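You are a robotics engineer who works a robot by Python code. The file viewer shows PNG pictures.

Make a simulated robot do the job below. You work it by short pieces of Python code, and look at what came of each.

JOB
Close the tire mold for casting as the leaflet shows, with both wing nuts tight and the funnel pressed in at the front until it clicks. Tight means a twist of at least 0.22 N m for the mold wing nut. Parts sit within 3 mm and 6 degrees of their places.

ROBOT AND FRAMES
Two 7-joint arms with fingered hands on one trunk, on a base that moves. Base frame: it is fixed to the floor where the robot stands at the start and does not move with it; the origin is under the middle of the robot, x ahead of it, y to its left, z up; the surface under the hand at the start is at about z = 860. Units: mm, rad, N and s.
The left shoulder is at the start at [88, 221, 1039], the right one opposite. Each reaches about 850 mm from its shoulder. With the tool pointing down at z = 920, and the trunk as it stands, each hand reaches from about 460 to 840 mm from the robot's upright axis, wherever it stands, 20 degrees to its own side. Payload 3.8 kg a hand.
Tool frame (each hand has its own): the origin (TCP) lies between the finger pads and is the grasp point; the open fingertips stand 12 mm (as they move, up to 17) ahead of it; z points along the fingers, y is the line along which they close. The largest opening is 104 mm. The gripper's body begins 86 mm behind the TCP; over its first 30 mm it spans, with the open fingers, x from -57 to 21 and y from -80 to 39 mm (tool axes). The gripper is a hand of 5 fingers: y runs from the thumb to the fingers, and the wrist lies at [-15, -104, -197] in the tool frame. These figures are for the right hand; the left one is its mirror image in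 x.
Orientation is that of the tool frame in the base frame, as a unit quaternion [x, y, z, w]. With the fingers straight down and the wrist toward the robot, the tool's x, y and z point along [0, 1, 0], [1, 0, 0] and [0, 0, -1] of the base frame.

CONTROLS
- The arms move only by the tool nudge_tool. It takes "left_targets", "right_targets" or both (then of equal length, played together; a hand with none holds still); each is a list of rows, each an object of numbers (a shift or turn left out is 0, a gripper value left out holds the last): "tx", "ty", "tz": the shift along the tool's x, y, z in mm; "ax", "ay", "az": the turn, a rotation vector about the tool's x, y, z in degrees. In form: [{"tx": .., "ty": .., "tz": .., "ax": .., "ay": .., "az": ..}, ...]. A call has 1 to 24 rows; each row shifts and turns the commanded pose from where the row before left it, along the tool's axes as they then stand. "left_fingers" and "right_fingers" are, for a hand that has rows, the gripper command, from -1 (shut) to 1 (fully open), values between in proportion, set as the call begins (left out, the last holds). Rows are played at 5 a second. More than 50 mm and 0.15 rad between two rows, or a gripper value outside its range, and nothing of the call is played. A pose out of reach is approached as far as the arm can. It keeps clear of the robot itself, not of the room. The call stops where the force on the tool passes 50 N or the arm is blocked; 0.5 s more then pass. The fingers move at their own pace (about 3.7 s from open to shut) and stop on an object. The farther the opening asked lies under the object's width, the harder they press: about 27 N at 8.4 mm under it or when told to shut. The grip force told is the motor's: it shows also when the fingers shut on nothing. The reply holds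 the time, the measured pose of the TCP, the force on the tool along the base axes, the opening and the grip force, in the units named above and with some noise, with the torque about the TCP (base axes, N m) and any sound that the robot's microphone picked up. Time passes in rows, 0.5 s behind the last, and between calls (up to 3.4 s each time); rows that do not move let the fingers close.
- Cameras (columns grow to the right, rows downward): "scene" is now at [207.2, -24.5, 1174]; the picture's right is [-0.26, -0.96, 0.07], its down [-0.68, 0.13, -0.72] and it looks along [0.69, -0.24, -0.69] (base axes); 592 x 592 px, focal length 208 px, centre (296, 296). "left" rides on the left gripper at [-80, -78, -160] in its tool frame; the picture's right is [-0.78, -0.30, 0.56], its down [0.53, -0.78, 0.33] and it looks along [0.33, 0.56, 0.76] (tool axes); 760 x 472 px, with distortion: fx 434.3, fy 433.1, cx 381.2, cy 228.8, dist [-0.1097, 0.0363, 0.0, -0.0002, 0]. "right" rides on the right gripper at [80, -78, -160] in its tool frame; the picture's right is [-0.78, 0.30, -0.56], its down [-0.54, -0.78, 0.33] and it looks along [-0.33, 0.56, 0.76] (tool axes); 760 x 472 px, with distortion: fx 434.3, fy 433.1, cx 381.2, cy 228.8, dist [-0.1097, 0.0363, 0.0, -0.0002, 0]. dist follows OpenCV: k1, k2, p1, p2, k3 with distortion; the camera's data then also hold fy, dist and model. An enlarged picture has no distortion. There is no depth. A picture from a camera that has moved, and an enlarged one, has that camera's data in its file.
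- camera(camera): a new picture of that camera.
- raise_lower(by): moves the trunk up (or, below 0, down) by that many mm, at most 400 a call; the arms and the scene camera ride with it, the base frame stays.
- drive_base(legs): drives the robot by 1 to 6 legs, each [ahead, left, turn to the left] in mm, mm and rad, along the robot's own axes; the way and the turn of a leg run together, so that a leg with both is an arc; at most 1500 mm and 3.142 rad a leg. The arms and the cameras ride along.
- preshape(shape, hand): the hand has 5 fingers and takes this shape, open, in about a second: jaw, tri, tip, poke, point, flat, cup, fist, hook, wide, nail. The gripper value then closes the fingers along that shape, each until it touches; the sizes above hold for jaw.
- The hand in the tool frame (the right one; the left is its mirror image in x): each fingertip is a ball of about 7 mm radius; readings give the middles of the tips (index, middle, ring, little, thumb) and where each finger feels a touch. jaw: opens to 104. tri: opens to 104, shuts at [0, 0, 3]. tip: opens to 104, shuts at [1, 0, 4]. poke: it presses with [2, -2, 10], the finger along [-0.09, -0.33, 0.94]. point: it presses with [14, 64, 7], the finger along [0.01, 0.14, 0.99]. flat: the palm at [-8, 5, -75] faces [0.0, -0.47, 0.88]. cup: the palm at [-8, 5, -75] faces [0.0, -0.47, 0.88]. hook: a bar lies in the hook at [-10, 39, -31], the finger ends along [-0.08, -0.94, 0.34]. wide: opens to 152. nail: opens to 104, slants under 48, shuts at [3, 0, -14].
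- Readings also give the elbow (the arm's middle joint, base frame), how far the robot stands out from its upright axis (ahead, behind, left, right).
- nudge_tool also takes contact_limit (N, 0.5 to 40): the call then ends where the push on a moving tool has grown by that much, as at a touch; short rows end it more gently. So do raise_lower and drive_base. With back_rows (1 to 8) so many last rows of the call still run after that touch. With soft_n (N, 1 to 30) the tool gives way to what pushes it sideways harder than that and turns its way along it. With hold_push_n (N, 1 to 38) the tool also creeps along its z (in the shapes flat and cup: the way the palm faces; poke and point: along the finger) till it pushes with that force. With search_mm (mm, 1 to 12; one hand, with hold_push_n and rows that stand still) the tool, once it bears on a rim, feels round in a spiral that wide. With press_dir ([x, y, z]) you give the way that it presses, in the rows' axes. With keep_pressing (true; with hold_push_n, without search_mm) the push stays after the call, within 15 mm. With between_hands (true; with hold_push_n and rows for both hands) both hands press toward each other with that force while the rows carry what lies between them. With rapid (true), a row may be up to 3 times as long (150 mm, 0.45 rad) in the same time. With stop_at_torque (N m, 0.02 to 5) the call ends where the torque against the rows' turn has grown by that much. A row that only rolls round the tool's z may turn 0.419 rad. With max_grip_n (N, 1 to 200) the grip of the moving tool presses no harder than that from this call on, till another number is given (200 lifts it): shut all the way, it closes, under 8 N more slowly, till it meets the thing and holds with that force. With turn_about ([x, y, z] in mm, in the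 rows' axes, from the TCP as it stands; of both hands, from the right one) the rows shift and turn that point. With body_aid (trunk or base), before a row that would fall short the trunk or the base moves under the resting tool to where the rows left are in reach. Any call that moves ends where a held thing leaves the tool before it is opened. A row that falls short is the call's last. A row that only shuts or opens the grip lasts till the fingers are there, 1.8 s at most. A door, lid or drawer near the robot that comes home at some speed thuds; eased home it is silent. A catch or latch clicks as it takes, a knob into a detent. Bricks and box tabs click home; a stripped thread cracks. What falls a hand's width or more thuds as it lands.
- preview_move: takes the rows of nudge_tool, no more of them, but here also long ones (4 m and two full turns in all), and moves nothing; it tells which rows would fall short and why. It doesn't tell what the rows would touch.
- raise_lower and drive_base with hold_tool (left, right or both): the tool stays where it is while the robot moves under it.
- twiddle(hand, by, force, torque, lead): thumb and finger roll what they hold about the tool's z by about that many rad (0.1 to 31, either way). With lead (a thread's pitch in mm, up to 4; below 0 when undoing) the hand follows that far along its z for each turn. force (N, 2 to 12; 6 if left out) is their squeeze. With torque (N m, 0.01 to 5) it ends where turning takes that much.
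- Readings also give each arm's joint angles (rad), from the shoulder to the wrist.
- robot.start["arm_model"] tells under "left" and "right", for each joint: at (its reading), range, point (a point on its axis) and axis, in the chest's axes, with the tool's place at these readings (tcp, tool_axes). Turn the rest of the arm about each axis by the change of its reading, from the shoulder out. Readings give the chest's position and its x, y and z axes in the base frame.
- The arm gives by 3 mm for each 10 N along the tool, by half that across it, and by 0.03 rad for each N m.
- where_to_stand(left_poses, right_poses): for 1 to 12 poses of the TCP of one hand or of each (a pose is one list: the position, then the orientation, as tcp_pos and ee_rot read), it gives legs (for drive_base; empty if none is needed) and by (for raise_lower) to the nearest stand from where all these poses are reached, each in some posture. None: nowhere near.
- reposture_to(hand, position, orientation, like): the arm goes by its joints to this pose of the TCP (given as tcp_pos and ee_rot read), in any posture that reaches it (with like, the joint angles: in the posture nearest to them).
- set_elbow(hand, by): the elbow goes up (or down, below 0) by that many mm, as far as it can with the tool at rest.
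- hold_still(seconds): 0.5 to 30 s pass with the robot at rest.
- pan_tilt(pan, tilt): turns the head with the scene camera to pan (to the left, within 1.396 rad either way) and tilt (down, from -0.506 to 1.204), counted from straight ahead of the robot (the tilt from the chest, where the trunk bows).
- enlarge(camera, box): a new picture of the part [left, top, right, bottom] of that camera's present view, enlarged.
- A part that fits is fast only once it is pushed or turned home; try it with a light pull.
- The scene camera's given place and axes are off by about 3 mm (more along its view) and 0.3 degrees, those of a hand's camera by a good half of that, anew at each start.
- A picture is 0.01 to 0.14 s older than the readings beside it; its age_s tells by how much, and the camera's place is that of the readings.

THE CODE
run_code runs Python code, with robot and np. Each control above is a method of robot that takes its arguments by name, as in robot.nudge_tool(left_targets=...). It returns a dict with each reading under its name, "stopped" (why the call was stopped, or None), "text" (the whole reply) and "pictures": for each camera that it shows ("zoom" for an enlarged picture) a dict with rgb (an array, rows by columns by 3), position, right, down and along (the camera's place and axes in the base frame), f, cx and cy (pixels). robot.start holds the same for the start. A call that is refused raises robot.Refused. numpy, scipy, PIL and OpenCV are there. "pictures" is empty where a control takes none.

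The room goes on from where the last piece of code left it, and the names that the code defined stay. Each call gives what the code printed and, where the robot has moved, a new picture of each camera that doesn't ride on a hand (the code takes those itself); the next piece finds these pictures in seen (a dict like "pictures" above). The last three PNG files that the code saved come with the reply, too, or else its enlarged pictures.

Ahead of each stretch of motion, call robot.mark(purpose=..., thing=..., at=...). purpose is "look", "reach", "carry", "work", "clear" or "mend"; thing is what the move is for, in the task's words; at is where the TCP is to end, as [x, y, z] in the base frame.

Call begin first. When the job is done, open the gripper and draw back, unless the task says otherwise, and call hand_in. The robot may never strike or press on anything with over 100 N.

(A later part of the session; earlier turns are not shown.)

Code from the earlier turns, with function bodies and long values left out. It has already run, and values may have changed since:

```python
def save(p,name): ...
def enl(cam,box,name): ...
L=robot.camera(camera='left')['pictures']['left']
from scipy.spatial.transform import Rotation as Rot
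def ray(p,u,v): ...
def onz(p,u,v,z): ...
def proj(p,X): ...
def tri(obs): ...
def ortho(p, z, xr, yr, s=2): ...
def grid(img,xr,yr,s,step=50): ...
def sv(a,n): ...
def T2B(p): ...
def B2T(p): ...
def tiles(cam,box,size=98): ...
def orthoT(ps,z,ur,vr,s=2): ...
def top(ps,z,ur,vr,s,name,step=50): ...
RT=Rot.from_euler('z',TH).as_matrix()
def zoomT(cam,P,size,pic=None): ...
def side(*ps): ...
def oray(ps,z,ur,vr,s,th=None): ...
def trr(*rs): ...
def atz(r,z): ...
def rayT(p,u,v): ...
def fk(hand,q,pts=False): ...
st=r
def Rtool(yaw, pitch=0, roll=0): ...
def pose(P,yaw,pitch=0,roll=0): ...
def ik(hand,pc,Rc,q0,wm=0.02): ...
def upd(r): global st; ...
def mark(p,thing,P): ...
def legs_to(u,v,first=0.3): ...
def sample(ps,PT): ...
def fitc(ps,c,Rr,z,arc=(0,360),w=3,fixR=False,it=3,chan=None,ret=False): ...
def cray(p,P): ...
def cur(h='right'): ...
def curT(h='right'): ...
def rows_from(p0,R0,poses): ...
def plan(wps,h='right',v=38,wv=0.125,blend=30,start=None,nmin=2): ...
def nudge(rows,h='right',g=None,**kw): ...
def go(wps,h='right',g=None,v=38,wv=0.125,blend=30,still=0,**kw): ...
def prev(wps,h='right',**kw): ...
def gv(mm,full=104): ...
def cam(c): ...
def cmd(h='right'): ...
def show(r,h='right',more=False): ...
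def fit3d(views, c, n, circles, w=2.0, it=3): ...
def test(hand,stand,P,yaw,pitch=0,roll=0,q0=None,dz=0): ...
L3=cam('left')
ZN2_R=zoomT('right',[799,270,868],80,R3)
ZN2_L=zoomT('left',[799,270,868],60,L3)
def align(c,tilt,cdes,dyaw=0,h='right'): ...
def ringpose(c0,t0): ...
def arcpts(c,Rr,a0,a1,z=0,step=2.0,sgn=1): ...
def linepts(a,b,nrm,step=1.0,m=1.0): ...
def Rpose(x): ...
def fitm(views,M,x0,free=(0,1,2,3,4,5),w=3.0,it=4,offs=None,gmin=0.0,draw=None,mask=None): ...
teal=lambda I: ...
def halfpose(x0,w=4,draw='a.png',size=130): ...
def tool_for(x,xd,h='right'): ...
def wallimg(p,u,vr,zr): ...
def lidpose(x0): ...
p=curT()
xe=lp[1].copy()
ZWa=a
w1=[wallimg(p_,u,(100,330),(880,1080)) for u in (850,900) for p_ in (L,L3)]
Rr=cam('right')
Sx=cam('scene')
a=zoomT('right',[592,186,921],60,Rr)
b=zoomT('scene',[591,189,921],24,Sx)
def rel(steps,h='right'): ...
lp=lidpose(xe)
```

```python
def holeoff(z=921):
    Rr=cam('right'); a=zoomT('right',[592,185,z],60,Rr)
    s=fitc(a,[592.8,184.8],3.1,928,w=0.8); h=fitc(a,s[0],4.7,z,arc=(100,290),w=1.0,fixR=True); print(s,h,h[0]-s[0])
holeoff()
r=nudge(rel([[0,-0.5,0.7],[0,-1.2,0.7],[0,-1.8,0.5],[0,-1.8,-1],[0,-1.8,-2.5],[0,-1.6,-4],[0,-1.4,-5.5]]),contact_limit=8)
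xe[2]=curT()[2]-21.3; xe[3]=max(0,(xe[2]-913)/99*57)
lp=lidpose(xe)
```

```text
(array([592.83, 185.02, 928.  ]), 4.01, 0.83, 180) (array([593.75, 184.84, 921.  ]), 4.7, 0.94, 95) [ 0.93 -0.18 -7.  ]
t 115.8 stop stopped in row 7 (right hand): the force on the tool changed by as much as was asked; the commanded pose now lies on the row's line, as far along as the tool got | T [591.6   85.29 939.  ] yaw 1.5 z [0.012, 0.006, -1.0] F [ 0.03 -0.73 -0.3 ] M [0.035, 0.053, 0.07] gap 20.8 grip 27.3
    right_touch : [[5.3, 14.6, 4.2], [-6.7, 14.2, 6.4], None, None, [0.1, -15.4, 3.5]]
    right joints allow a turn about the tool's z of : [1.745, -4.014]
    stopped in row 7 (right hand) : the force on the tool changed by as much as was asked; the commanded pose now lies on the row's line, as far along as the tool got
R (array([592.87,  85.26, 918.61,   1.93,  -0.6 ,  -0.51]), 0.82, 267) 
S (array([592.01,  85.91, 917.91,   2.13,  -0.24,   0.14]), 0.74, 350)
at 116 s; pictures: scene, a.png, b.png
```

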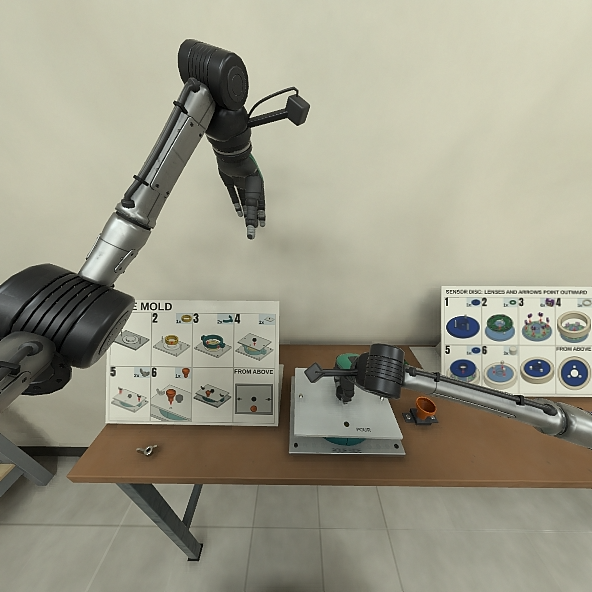

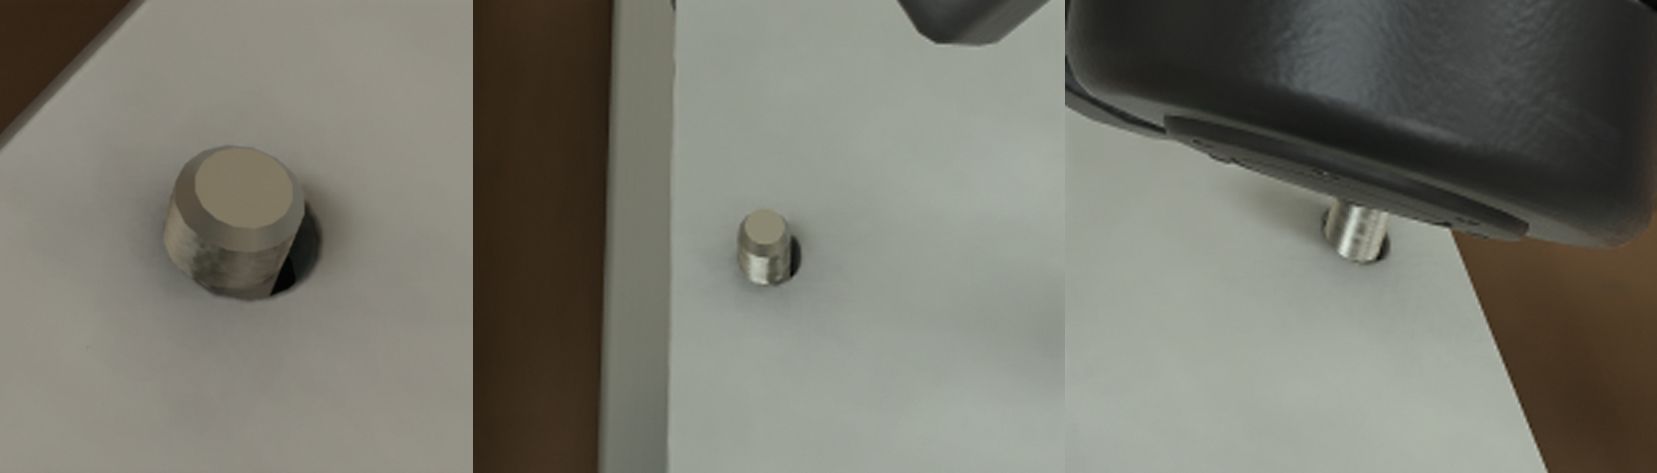

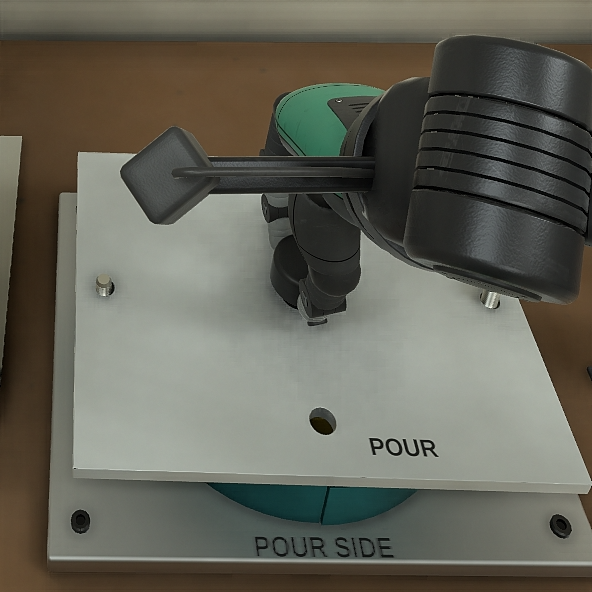

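```python
Lx=cam('left'); print(B2T(Lx['position']),proj(Lx,T2B([592,184,925])))
a=zoomT('left',[592,184,925],24,Lx)
Rr=cam('right'); b=zoomT('right',[592,185,921],60,Rr); c=zoomT('scene',[591,189,921],24)
sv(side(grid(orthoT(a,921.5,(582,602),(174,194),25),(582,602),(174,194),25,2),grid(orthoT(b,921.5,(582,602),(175,195),25),(582,602),(175,195),25,2),grid(orthoT(c,921.5,(582,602),(179,199),25),(582,602),(179,199),25,2)),'a.png')
print(fitc(b,[593.2,185.2],3.0,928,w=0.5,arc=(90,270),fixR=True),fitc(b,[593.5,184],4.7,921.5,arc=(170,320),w=1.0,fixR=True))
print(fitc(c,[591.2,189],3.0,928,w=0.5,arc=(90,270),fixR=True),fitc(c,[591,188],4.7,921.5,arc=(170,320),w=1.0,fixR=True))
```

```text
[ 646.56  201.56 1454.1 ] [[733.8  455.49]]
(array([594.01, 185.26, 928.  ]), 3.0, 0.71, 84) (array([594.  , 184.01, 921.5 ]), 4.7, 1.0, 75)
(array([591.3, 188.9, 928. ]), 3.0, 1.0, 90) (array([590.82, 187.87, 921.5 ]), 4.7, 0.95, 75)
at 116 s; pictures: a.png
```

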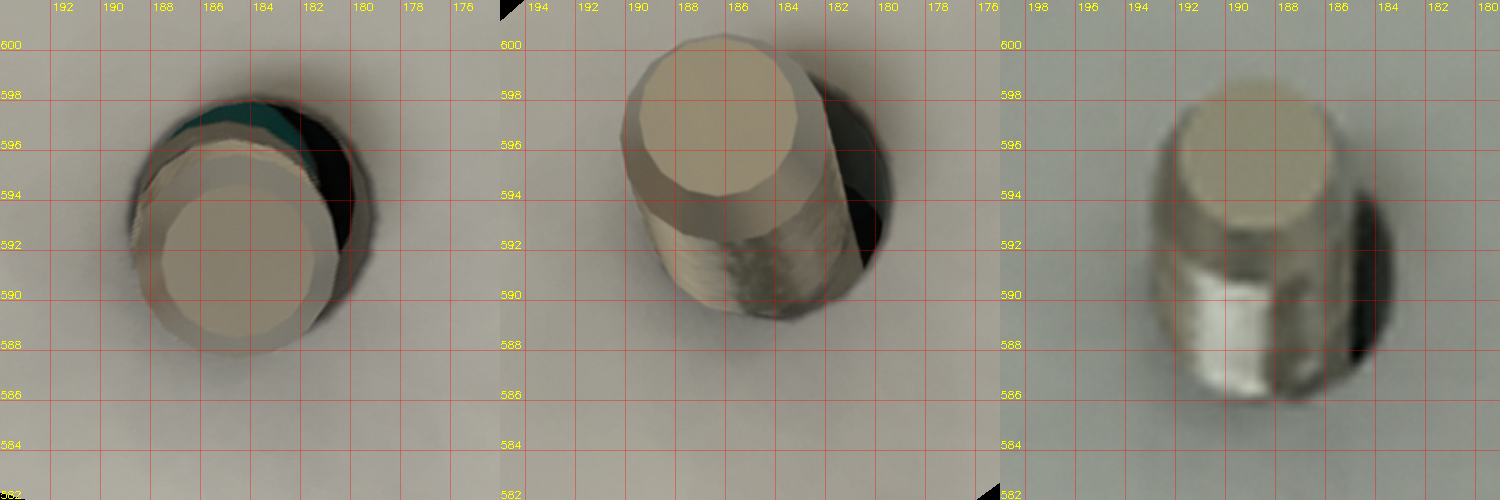

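```python
r=nudge(rel([[-0.2,0.5,0.5,0,0.1,0.1],[-0.5,0.8,0.5,0,0.2,0.25],[-0.7,0.8,0,0,0.3,0.4],[-0.7,0.8,-1.2,0,0.3,0.4],[-0.7,0.8,-2.8,0,0.3,0.4],[-0.7,0.8,-4.4,0,0.3,0.4],[-0.7,0.8,-6,0,0.3,0.4]]),contact_limit=8)
xe[2]=curT()[2]-21.3; xe[3]=max(0,(xe[2]-913)/99*57)
lp=lidpose(xe)
Lx=cam('left'); a=zoomT('left',[592,184,925],24,Lx); top(a,921.5,(582,602),(174,194),25,'c.png',2)
```

```text
t 117.8 stop stopped in row 7 (right hand): the force on the tool changed by as much as was asked; the commanded pose now lies on the row's line, as far along as the tool got | T [591.6   85.29 939.  ] yaw 1.5 z [0.012, 0.006, -1.0] F [-0.95  0.32 -1.4 ] M [0.032, 0.031, 0.02] gap 20.8 grip 27.2
    right_touch : [[6.2, 13.5, 4.5], [-7.3, 13.6, 5.8], None, None, [0.8, -14.5, 2.8]]
    right joints allow a turn about the tool's z of : [1.745, -4.014]
    stopped in row 7 (right hand) : the force on the tool changed by as much as was asked; the commanded pose now lies on the row's line, as far along as the tool got
R (array([592.93,  85.19, 918.6 ,   1.94,  -0.61,  -0.51]), 0.83, 278) 
S (array([592.06,  85.89, 917.89,   2.15,  -0.25,   0.17]), 0.76, 354)
at 118 s; pictures: scene, a.png, b.png, c.png
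```

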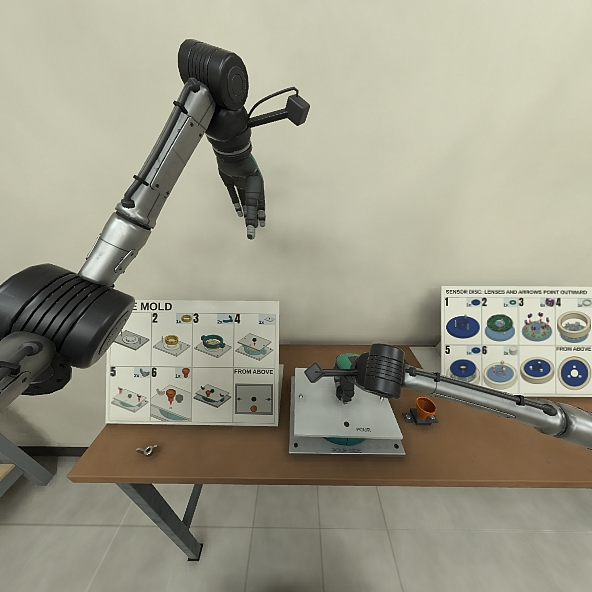

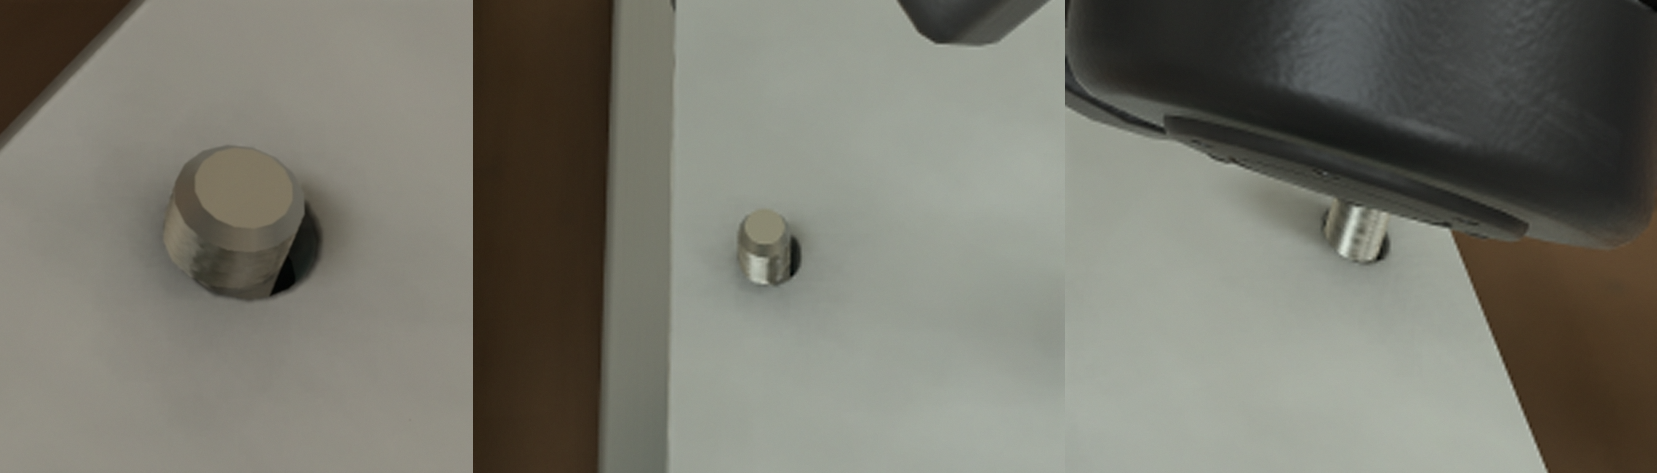

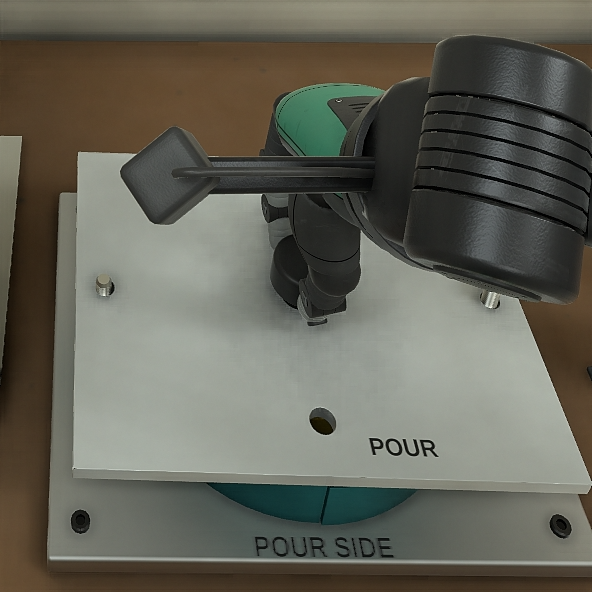

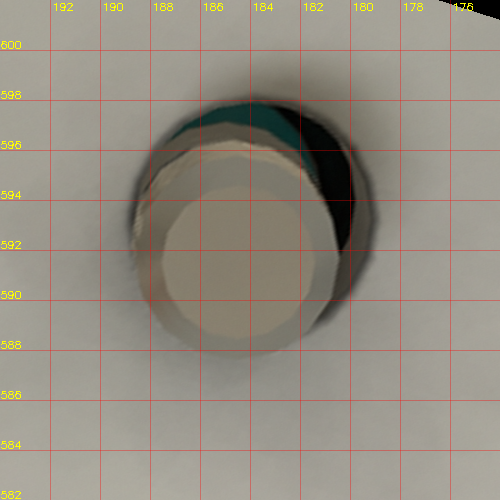

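```python
def lookL(name='a.png'):
    Lx=cam('left'); a=zoomT('left',[592,184,925],24,Lx); top(a,921.5,(582,602),(174,194),25,name,2)
    s=fitc(a,[592.25,184.75],3.0,928,w=0.6,fixR=True); h=fitc(a,s[0]+[0.5,-0.3,0],4.8,921,arc=(-110,60),w=0.9,fixR=True,chan=[1,1,1]); print(s,h,'hole-stud',(h[0]-s[0])[:2]); return (h[0]-s[0])[:2]
lookL()
r=nudge(rel([[0,0,1],[0,0,2],[0,0,2],[0,0,2]]))
d=lookL()
```

```text
(array([592.2 , 184.69, 928.  ]), 3.0, 1.0, 180) (array([593.18, 183.97, 921.  ]), 4.8, 0.81, 85) hole-stud [ 0.97 -0.72]
t 118.6 stop None | T [592.36  84.9  939.4 ] yaw 1.5 z [0.012, 0.006, -1.0] F [-1.31  0.04 -3.32] M [0.041, 0.034, 0.05] gap 20.5 grip 27.2
    right_touch : [[6.1, 14.0, 4.2], [-7.2, 14.4, 5.6], None, None, [0.1, -14.8, 2.5]]
    right joints allow a turn about the tool's z of : [1.745, -4.014]
(array([592.3 , 184.69, 928.  ]), 3.0, 1.0, 180) (array([593.25, 183.96, 921.  ]), 4.8, 0.84, 85) hole-stud [ 0.95 -0.74]
at 119 s; pictures: scene, a.png
```

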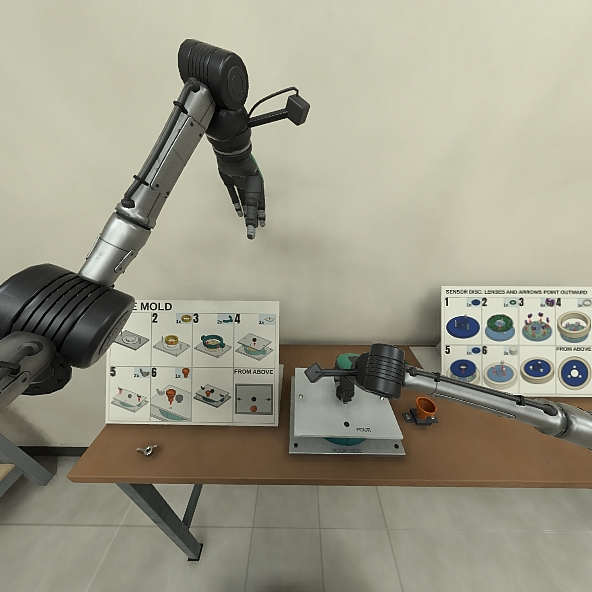

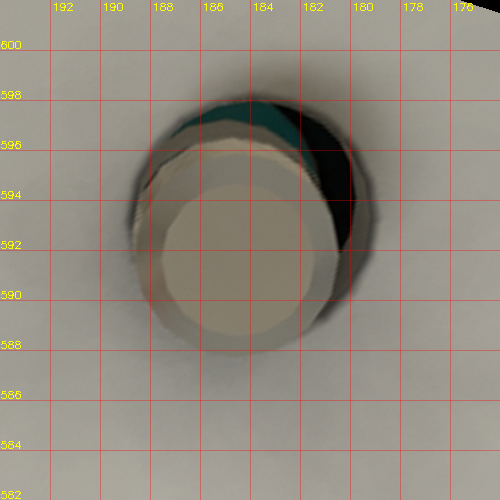

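```python
r=nudge(rel([[-0.3,0.4,0.2,0,0,0.35],[-0.6,0.9,0.4,0,0,0.7],[-0.6,0.9,0.4,0,0,0.7],[-0.6,0.9,0.4,0,0,0.7]]))
d=lookL()
```

```text
t 119.6 stop None | T [591.47  85.35 940.9 ] yaw 2.5 z [0.013, -0.002, -1.0] F [-0.57  0.05 -2.68] M [0.019, 0.038, -0.03] gap 20.5 grip 26.6
    right_touch : [[6.2, 14.2, 4.7], [-6.1, 14.2, 6.6], None, None, [1.5, -16.1, 2.9]]
    right joints allow a turn about the tool's z of : [1.745, -4.014]
(array([592.69, 184.31, 928.  ]), 3.0, 0.54, 169) (array([594.11, 183.09, 921.  ]), 4.8, 0.89, 85) hole-stud [ 1.42 -1.22]
at 120 s; pictures: scene, a.png
```

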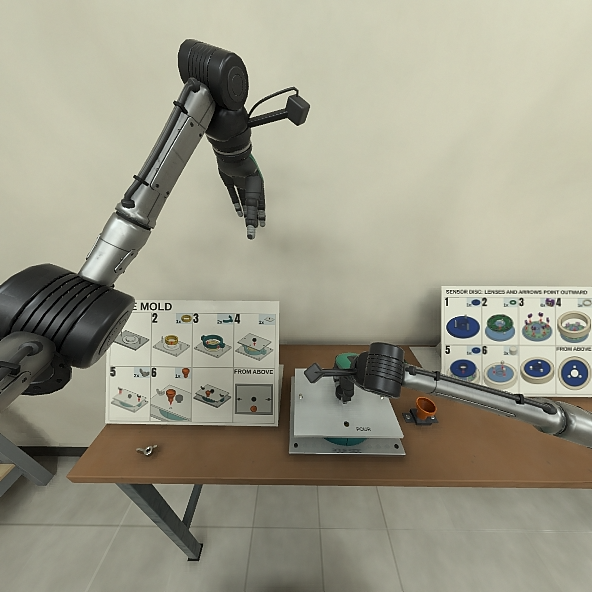

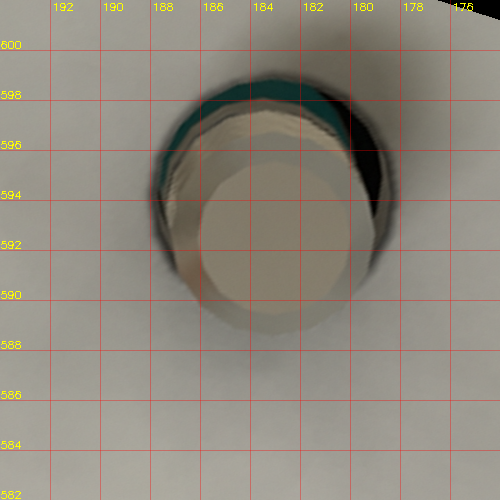

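```python
xe[2]=curT()[2]-21.3; xe[3]=1
lp=lidpose(xe)
```

```text
R (array([592.4 ,  85.75, 919.09,  -0.29,  -0.67,  -0.43]), 0.81, 284) 
S (array([592.06,  86.24, 919.12,   0.02,  -0.34,   0.22]), 0.76, 358)
at 120 s; pictures: a.png, b.png
```

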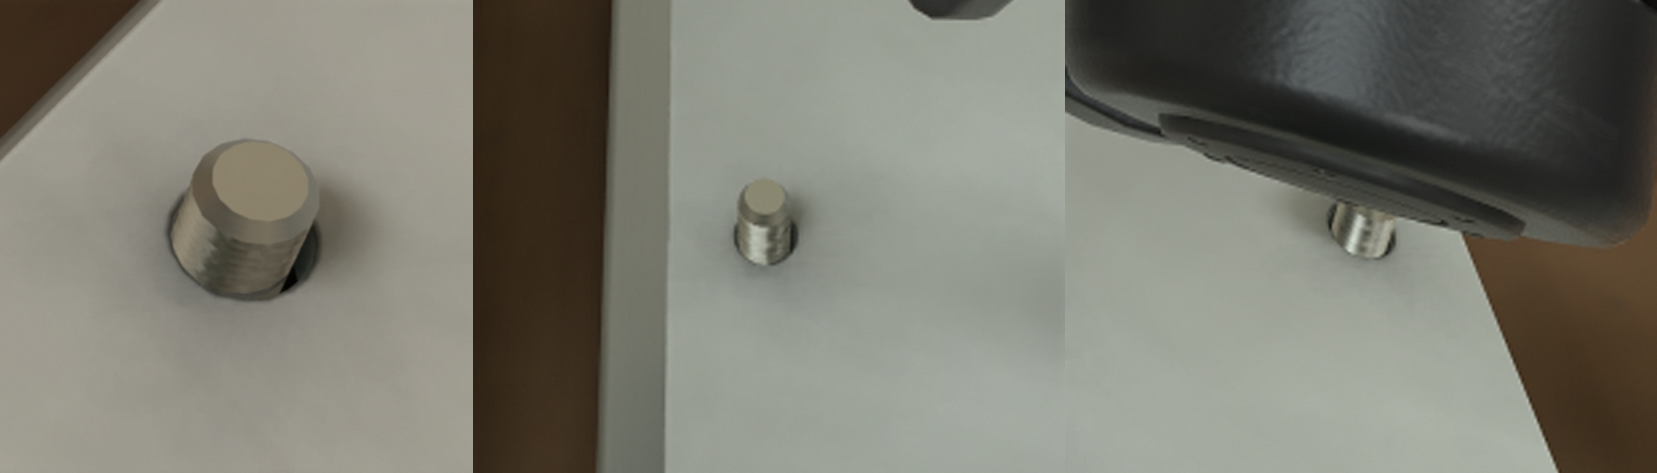

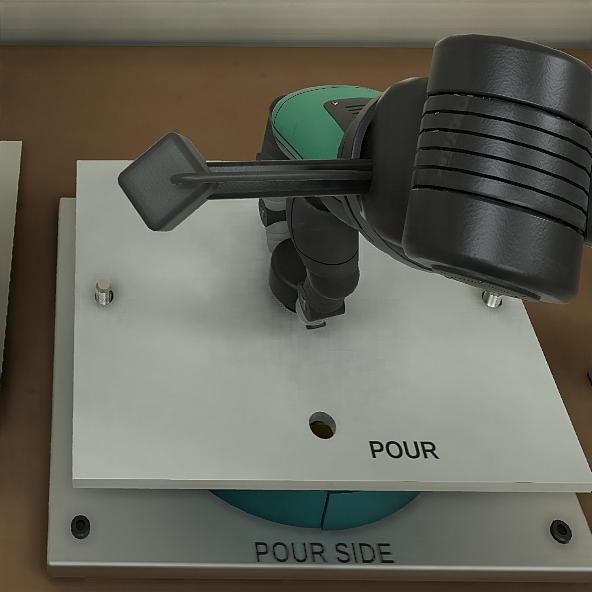

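```python
mark('carry','top plate',[591.5,85.5,934])
r=nudge(rel([[0,0.1,-2],[0,0.2,-4.5],[0,0.2,-6.5],[0,0.2,-8],[0,0.2,-9]]),contact_limit=9)
xe[2]=curT()[2]-21.3; xe[3]=0
lp=lidpose(xe)
```

```text
t 120.9 stop None | T [592.33  85.95 934.5 ] yaw 2.3 z [0.013, -0.002, -1.0] F [ 0.31 -0.32  3.9 ] M [0.004, 0.085, -0.07] gap 20.6 grip 27.2
    right_touch : [[7.3, 14.1, 4.0], [-6.2, 12.4, 5.4], None, None, [2.0, -14.3, 3.0]]
    right joints allow a turn about the tool's z of : [1.745, -4.014]
R (array([591.43,  85.36, 914.37,  -0.29,  -0.16,  -0.3 ]), 0.82, 288) 
S (array([591.84,  85.84, 913.23,  -0.04,   0.17,   0.37]), 0.73, 361)
at 121 s; pictures: scene, a.png, b.png
```

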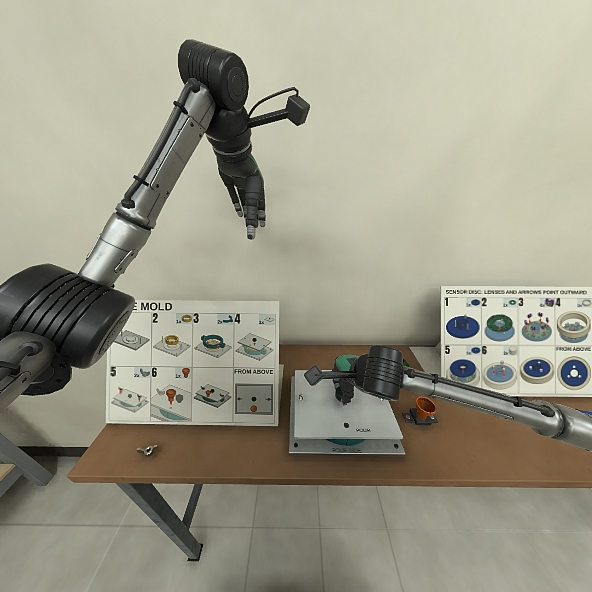

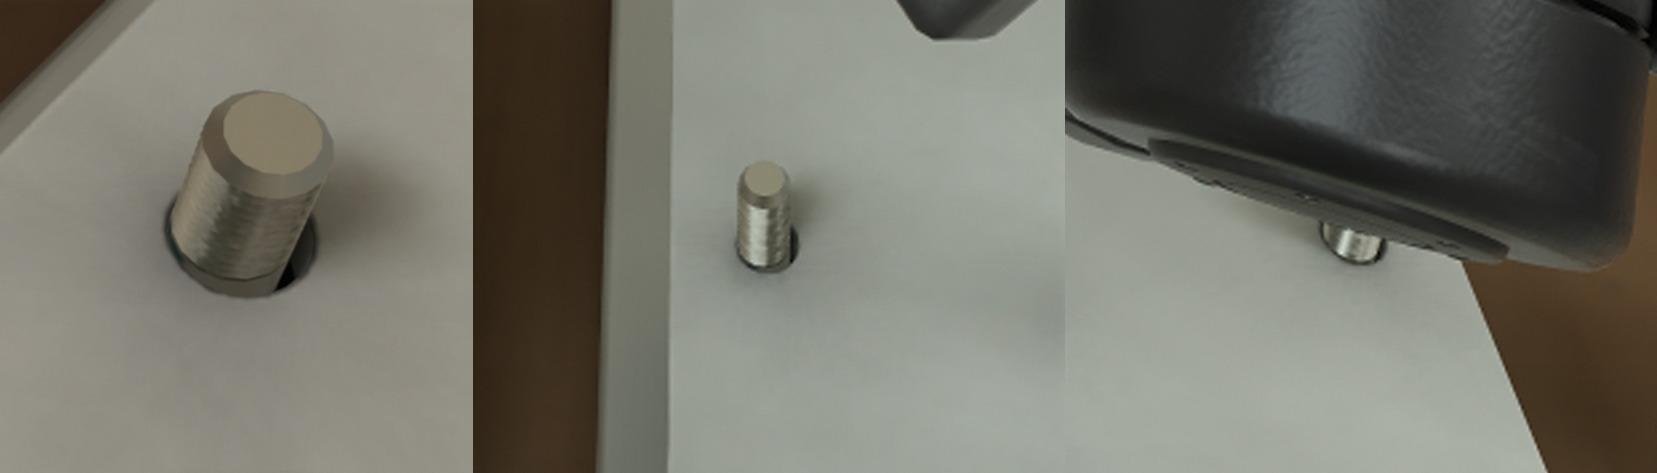

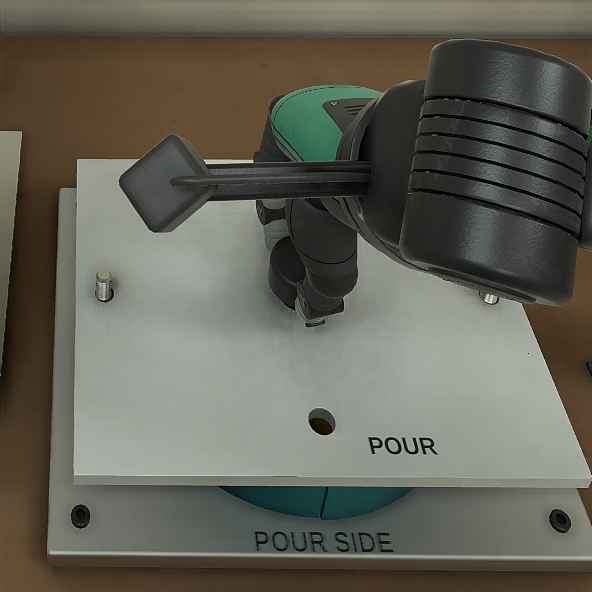

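```python
print('hole',trr(rayT(ZN2_R,398,228),rayT(ZN2_L,392,228)))
print('near wing',trr(rayT(ZN2_R,307.5,221),rayT(ZN2_L,394,318)),'far wing',trr(rayT(ZN2_R,509,132.5),rayT(ZN2_L,348,124)))
print([atz(rayT(ZN2_R,*q),880) for q in [(275,217),(313,200),(340,225),(302,243),(481,128),(514,113),(537,137),(504,152)]])
print(atz(rayT(ZN2_R,398,228),870), fitc(ZN2_L,[799,268],8,870,w=1.5),fitc(ZN2_L,[799,268],4,870,w=1.5))
print('bottom',atz(rayT(ZN2_R,412,334),860),atz(rayT(ZN2_R,330,318),860))
ims=[grid(orthoT(p,z,(772,826),(250,290),11),(772,826),(250,290),11,5) for p,z in [(ZN2_L,870),(ZN2_L,880),(ZN2_R,870),(ZN2_R,880)]]
sv(side(*ims),'a.png')
Sx=cam('scene'); ZN1=zoomT('scene',[495,523,868],36,Sx); save(ZN1,'b.png'); print(B2T(Sx['position']))
```

```text
hole (array([796.75, 266.8 , 874.34]), [0.69, 0.69])
near wing (array([780.42, 270.77, 884.48]), [0.57, 0.57]) far wing (array([813.66, 263.09, 883.9 ]), [0.55, 0.55])
[array([781.59, 275.7 , 880.  ]), array([787.48, 274.35, 880.  ]), array([786.68, 270.27, 880.  ]), array([780.65, 271.6 , 880.  ]), array([814.98, 267.62, 880.  ]), array([820.91, 266.28, 880.  ]), array([819.87, 262.29, 880.  ]), array([813.94, 263.68, 880.  ])]
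[800.48 268.98 870.  ] (array([797.88, 267.15, 870.  ]), 8.36, 0.81, 180) (array([797.76, 267.2 , 870.  ]), 4.51, 0.94, 180)
bottom [794.87 261.83 860.  ] [788.98 270.01 860.  ]
[ 268.71  196.24 1386.3 ]
at 121 s; pictures: a.png, b.png
```

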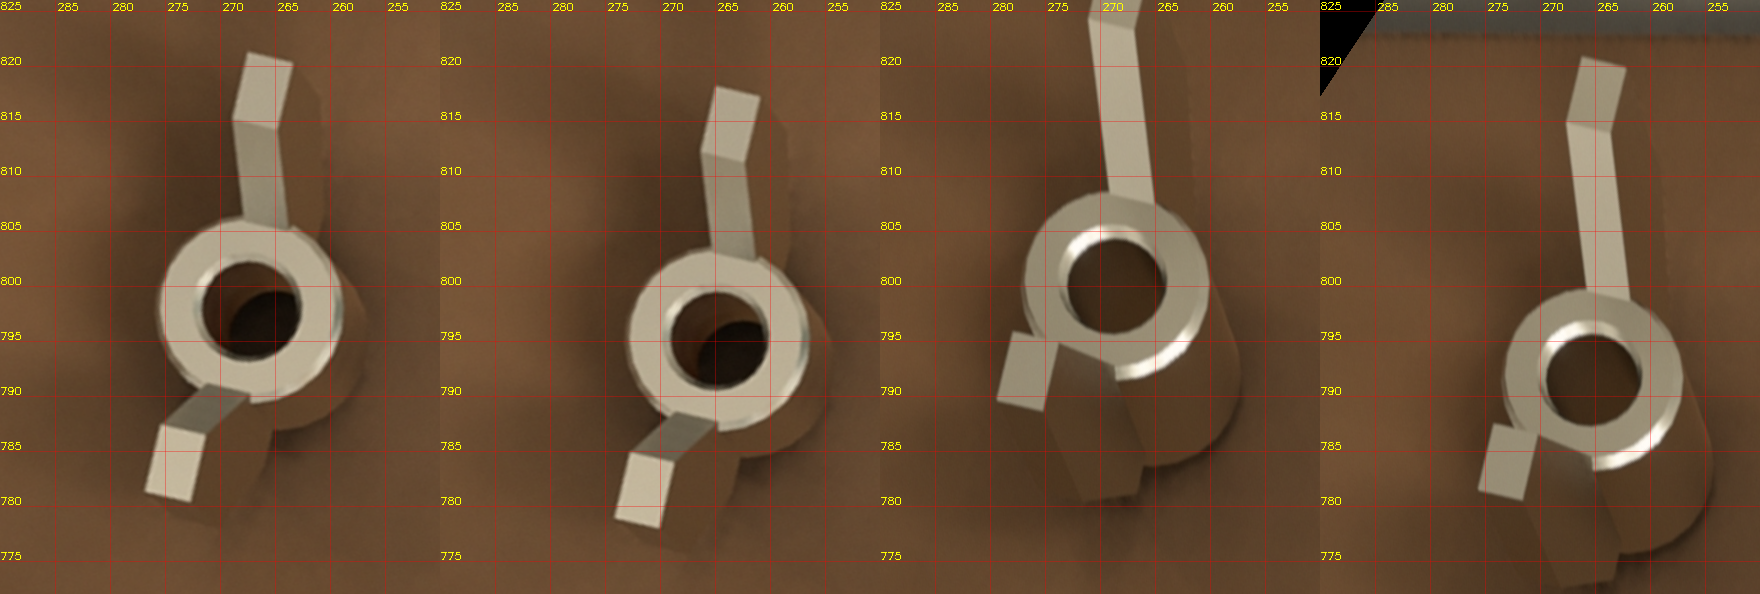

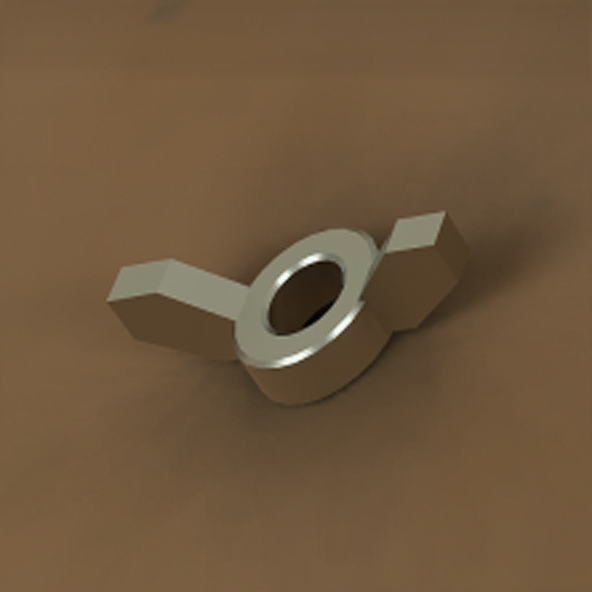

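```python
p=curT()
W=[(p+[0,0,48],None),([765,140,965],Rtool(88,0,-20)),([797,268,915],None)]
prev(W,v=32,wv=0.14,blend=35)
mark('clear','top plate',p+[0,0,48])
r=nudge([{'tz':0.0}],g=gv(46))
mark('reach','far wing nut',[798,268,871])
r=go(W,v=32,wv=0.14,blend=35)
if not r['stopped']:
    r=upd(robot.preshape(shape='tip',hand='right')); show(r); show(r,more=True)
Rr=cam('right'); save(Rr,'a.png'); save(zoomT('scene',[740,220,980],130),'b.png'); save(cam('left'),'c.png')
```

```text
18 rows: every row is in reach
right fingertips at the last pose, as now bent (base frame): [[840.0, 28.0, 906.0], [855.0, 21.0, 911.0], [840.0, 4.0, 981.0], [849.0, -1.0, 990.0], [834.0, -11.0, 909.0]]
t 123.3 stop None | T [591.22  85.16 934.6 ] yaw 2.3 z [0.009, -0.001, -1.0] F [-0.31  0.13 -0.06] M [-0.019, 0.025, -0.01] gap 46.5 grip 0.1
    right joints allow a turn about the tool's z of : [1.745, -4.014]
t 127.4 stop None | T [800.22 269.05 912.8 ] yaw 87.9 z [0.339, -0.008, -0.941] F [-0.5   0.26  0.  ] M [-0.044, 0.007, -0.05] gap 46.5 grip 0.1
    right joints allow a turn about the tool's z of : [0.349, -0.175]
t 128.3 stop None | T [800.32 268.77 912.8 ] yaw 87.8 z [0.339, -0.011, -0.941] F [ 0.44 -1.02 -0.4 ] M [-0.016, 0.016, 0.02] gap 92.3 grip 0.1
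   q [1.316, 0.021, -1.271, 0.653, 1.571, -0.873, -1.208] tips [[-0.4, 57.1, 1.8], [-9.4, -4.2, -44.5], [-25.2, -6.5, -55.1], [-36.6, -9.2, -61.7], [0.5, -58.4, 2.3]] base [148.02 199.09] -17.25 chest [ 137.56  194.74 1228.5 ] elbow [ 459.88    1.06 1141.2 ]
at 129 s; pictures: scene, a.png, b.png, c.png
```

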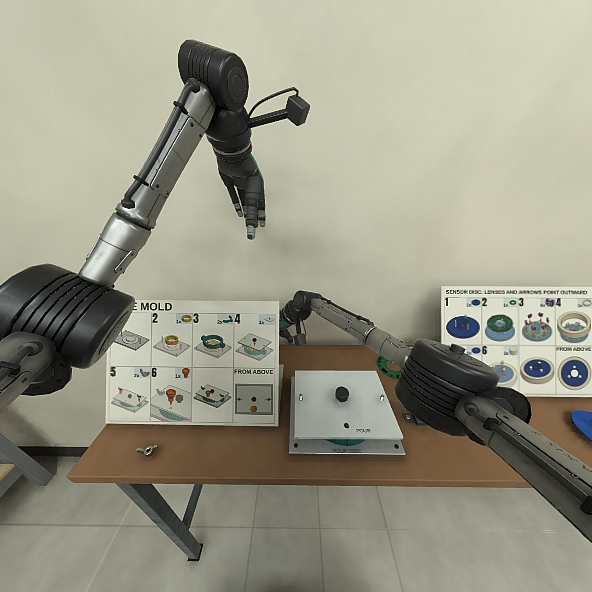

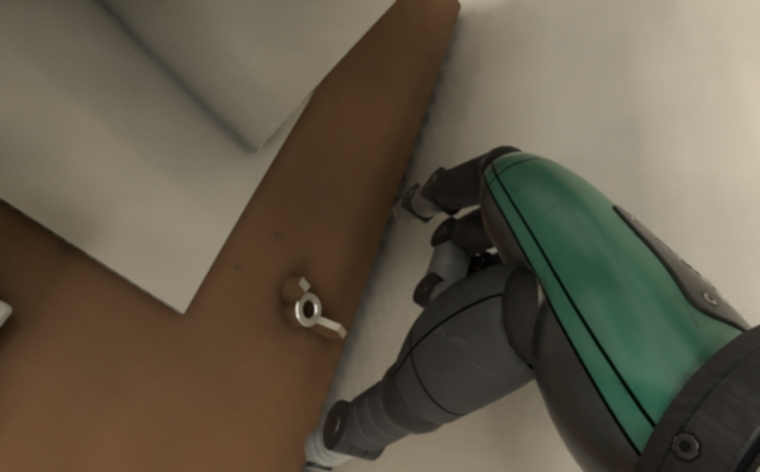

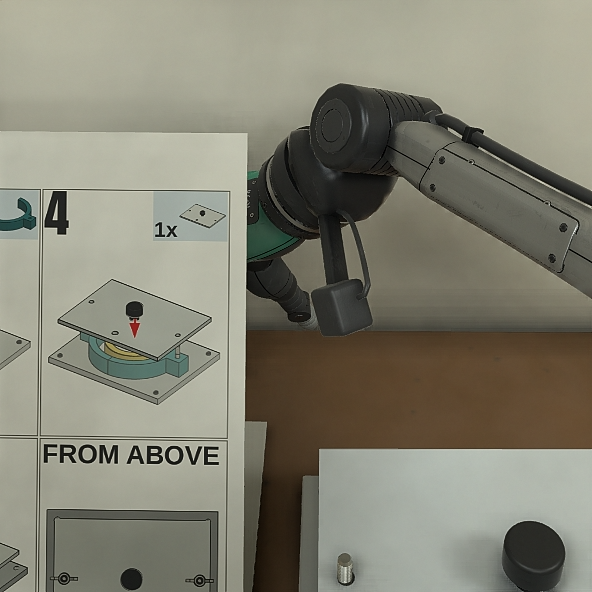

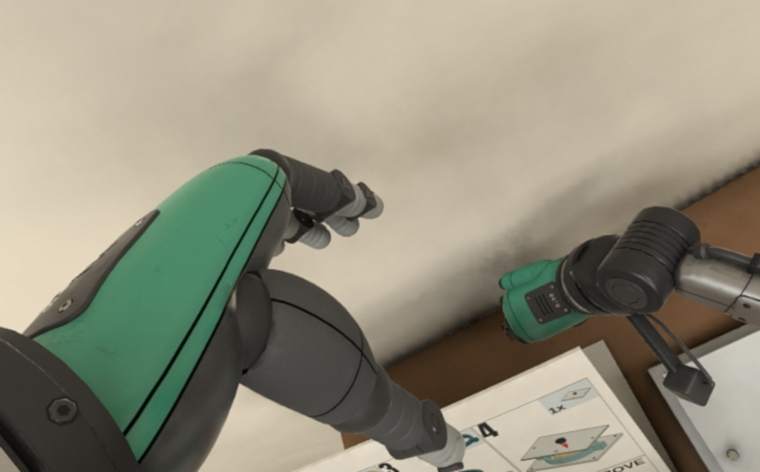

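```python
def rect(x0,x1,y0,y1,z,step=0.3,m=0.5):
    return np.r_[linepts([x0,y0,z],[x1,y0,z],[0,-1,0],step,m),linepts([x0,y1,z],[x1,y1,z],[0,1,0],step,m),linepts([x0,y0,z],[x0,y1,z],[-1,0,0],step,m),linepts([x1,y0,z],[x1,y1,z],[1,0,0],step,m)]
NUT=np.r_[arcpts([0,0],4.5,0,355,z=-0.4,step=0.4,sgn=-1),rect(14,20,-2,2,10),rect(-20,-14,-2,2,10),arcpts([0,0],8.25,25,155,z=-0.6,step=0.6),arcpts([0,0],8.25,205,335,z=-0.6,step=0.6)]
Zr=zoomT('right',[799.5,268.3,872],100,Rr)
xN=fitm([Zr],NUT,[799.5,268.3,870,0,0,-13],free=(0,1,5),w=2.5,gmin=5,draw='b.png'); print(xN, fitm([Zr],NUT,xN[0],w=1.5,gmin=5), fitm([ZN2_R],NUT,[800.4,268.9,870,0,0,-13],free=(0,1,5),w=2,gmin=5)); xN=xN[0]
Rm=Rtool(86,0,-20); off=RT.T@Rm@[0.5,-0.3,3.6]
G=np.r_[xN[:2],868.3]-off; print(G)
r=go([(G+[0,0,3],Rm)],v=4.2,g=gv(30),still=2); show(r,more=True)
Rr=cam('right'); Zr=zoomT('right',[799.5,268.3,872],130,Rr); xN=fitm([Zr],NUT,xN,free=(0,1,5),w=2,gmin=5,draw='a.png'); print(xN); xN=xN[0]
def tipsT(h='right'): p,Rm=cur(h); return B2T(p+np.array(st[h+'_fingertips'])@Rm.T)
print(tipsT()[[0,4]])
```

```text
(array([799.61, 270.3 , 870.  ,   0.  ,   0.  , -13.41]), 0.67, 263) (array([795.  , 267.62, 875.58,   0.05,   1.03, -12.73]), 0.92, 263) (array([800.57, 268.9 , 870.  ,   0.  ,   0.  , -13.53]), 0.7, 263)
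[798.87 270.66 871.85]
t 134.2 stop None | T [796.54 271.32 877.3 ] yaw 86.2 z [0.346, -0.02, -0.938] F [ 0.55  0.23 -0.11] M [0.032, 0.063, 0.02] gap 30.4 grip 0.1
    right joints allow a turn about the tool's z of : [0.349, 0.0]
   q [1.26, -0.016, -1.265, 0.59, 1.55, -0.806, -1.237] tips [[0.1, 21.8, 4.2], [-8.1, -4.0, -47.3], [-25.2, -6.5, -55.1], [-36.0, -8.1, -61.9], [0.6, -23.1, 3.0]] base [148.02 199.09] -17.25 chest [ 137.46  194.71 1228.5 ] elbow [ 453.85   10.56 1124.9 ]
(array([800.98, 270.2 , 870.  ,   0.  ,   0.  , -13.4 ]), 0.62, 249)
[[799.33 293.   873.38]
 [795.51 248.25 874.22]]
at 134 s; pictures: scene, b.png, a.png
```

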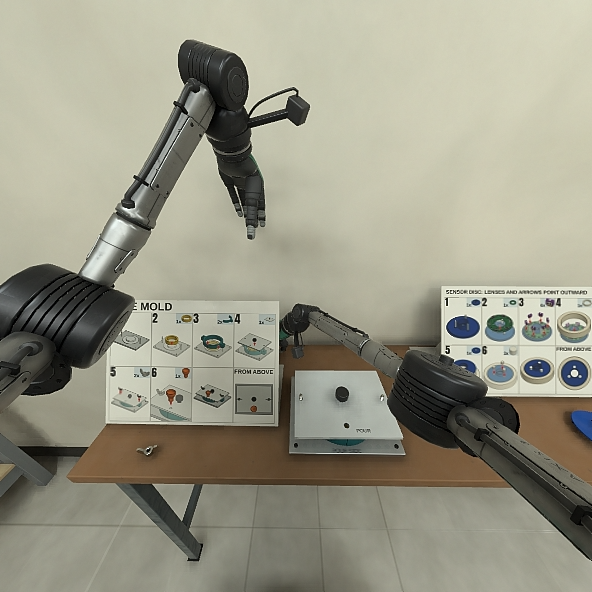

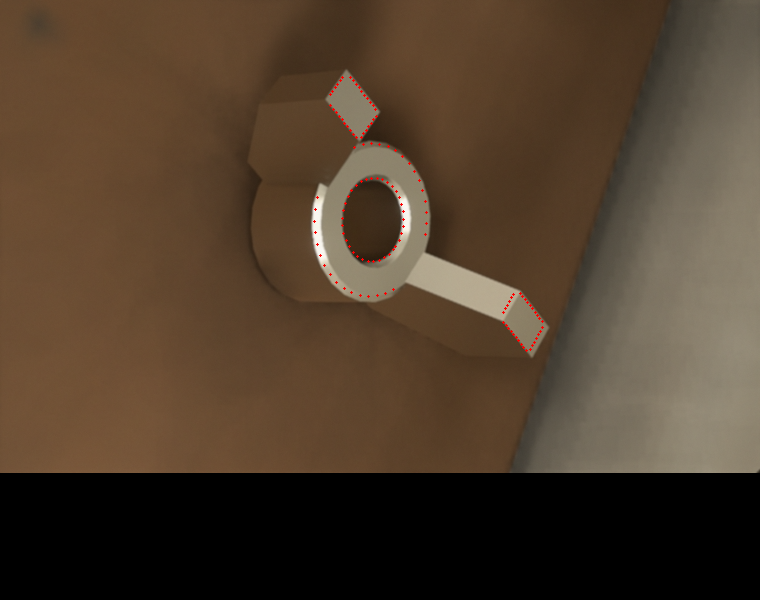

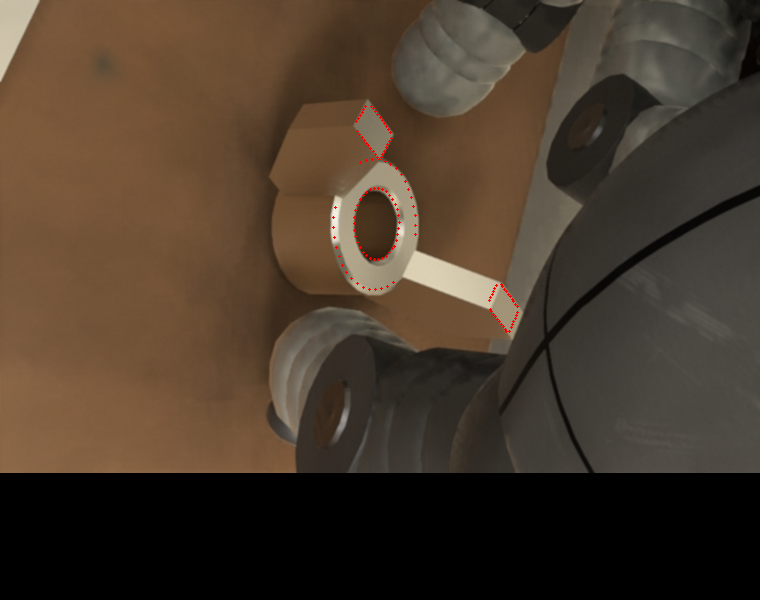

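```python
NUT[:,:3]*=1.016
print(fitm([Zr],NUT,[798.3,268.9,872.5,0,0,-13.4],w=1.5,gmin=5), B2T(cmd()))
r=nudge(rel([[0.4,-0.8,-2.5],[0.7,-1.5,-4.8],[0.7,-1.5,-5.3]]),contact_limit=3,g=gv(24))
Rr=cam('right'); Zr=zoomT('right',[799.5,268.3,872],130,Rr); xN=fitm([Zr],NUT,[798.3,268.9,872.5,0,0,-13.4],w=1.5,gmin=5); print(xN); xN=xN[0]
m=tipsT()[[0,4]].mean(0); print(m)
if abs(m[0]-xN[0])<1.5 and abs(m[1]-xN[1])<2.5 and m[2]<xN[2]-3:
    r=nudge([{'tz':0.0}]*2,g=-1,max_grip_n=9); show(r,more=True)
Rr=cam('right'); Zr=zoomT('right',[799.5,268.3,872],130,Rr); print(fitm([Zr],NUT,xN,w=2.5,gmin=5,draw='a.png'))
```

```text
(array([797.29, 268.17, 873.3 ,   0.12,   0.72, -12.78]), 0.83, 260) [797.28 270.53 874.98]
t 135.3 stop stopped in row 3 (right hand): the force on the tool changed by as much as was asked; the commanded pose now lies on the row's line, as far along as the tool got | T [797.03 269.49 871.3 ] yaw 86.4 z [0.344, -0.02, -0.939] F [0.38 0.12 0.  ] M [-0.051, -0.006, 0.01] gap 21.8 grip 10.3
    right_touch : [[0.0, 7.7, 2.2], None, None, None, [1.4, -8.1, 1.7]]
    right joints allow a turn about the tool's z of : [0.349, 0.0]
    stopped in row 3 (right hand) : the force on the tool changed by as much as was asked; the commanded pose now lies on the row's line, as far along as the tool got
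(array([794.6 , 267.83, 875.16,   4.74,   3.18, -10.75]), 0.55, 227)
[796.85 269.45 869.05]
(array([786.89, 264.53, 881.26,   6.5 ,   5.99,  -8.64]), 0.55, 223)
at 135 s; pictures: scene, a.png
```

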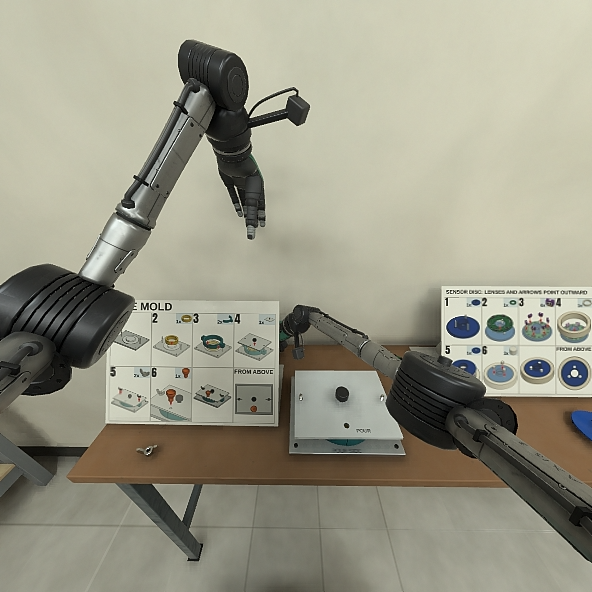

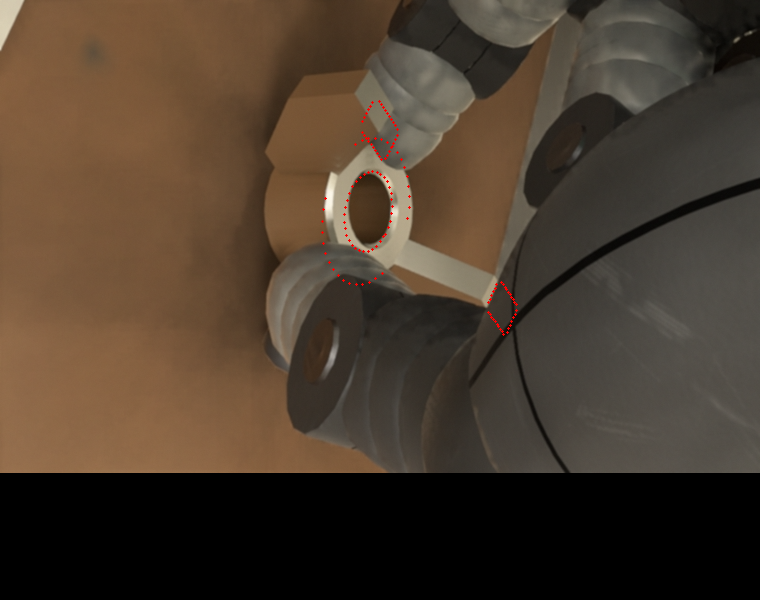

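```python
show(st,more=True)
r=nudge([{'tz':0.0}]*2,g=-1,max_grip_n=10); show(r,more=True)
def nutview(name='a.png',h='right',size=130):
    Rr=cam(h); Zr=zoomT(h,curT(h)+[0,0,3],size,Rr); save(Zr,name); return Zr
Zg0=nutview('b.png')
pg=curT()
if r['right_gripper_force']>6 and r['right_touch'][0] and r['right_touch'][4]:
    mark('carry','far wing nut',[592,-13,940])
    r=go([(pg+[-4,-3,30],None)],v=10); show(r,more=True)
Zg1=nutview()
```

```text
q [1.255, -0.024, -1.258, 0.569, 1.553, -0.805, -1.257] tips [[1.7, 13.0, 2.3], [-9.6, -3.8, -52.1], [-25.2, -7.6, -60.4], [-36.1, -7.0, -66.5], [0.2, -13.1, 1.8]] base [148.02 199.09] -17.25 chest [ 137.65  194.77 1228.5 ] elbow [ 450.69   11.54 1124.5 ]
t 136.2 stop None | T [797.28 268.73 873.2 ] yaw 86.4 z [0.348, -0.02, -0.937] F [-0.24  0.01  0.6 ] M [0.048, 0.015, -0.02] gap 17.4 grip 4.4
    right_touch : [[-1.0, 7.6, 3.1], None, None, None, [1.2, -6.6, 2.4]]
    right joints allow a turn about the tool's z of : [0.349, 0.0]
   q [1.255, -0.023, -1.258, 0.571, 1.553, -0.805, -1.257] tips [[1.4, 14.0, 3.3], [-8.6, -2.7, -56.5], [-24.5, -4.1, -64.3], [-37.1, -6.1, -68.4], [0.1, -13.9, 1.8]] base [148.02 199.09] -17.25 chest [ 137.36  194.68 1228.5 ] elbow [ 450.69   11.54 1124.5 ]
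at 136 s; pictures: scene, b.png, a.png
```

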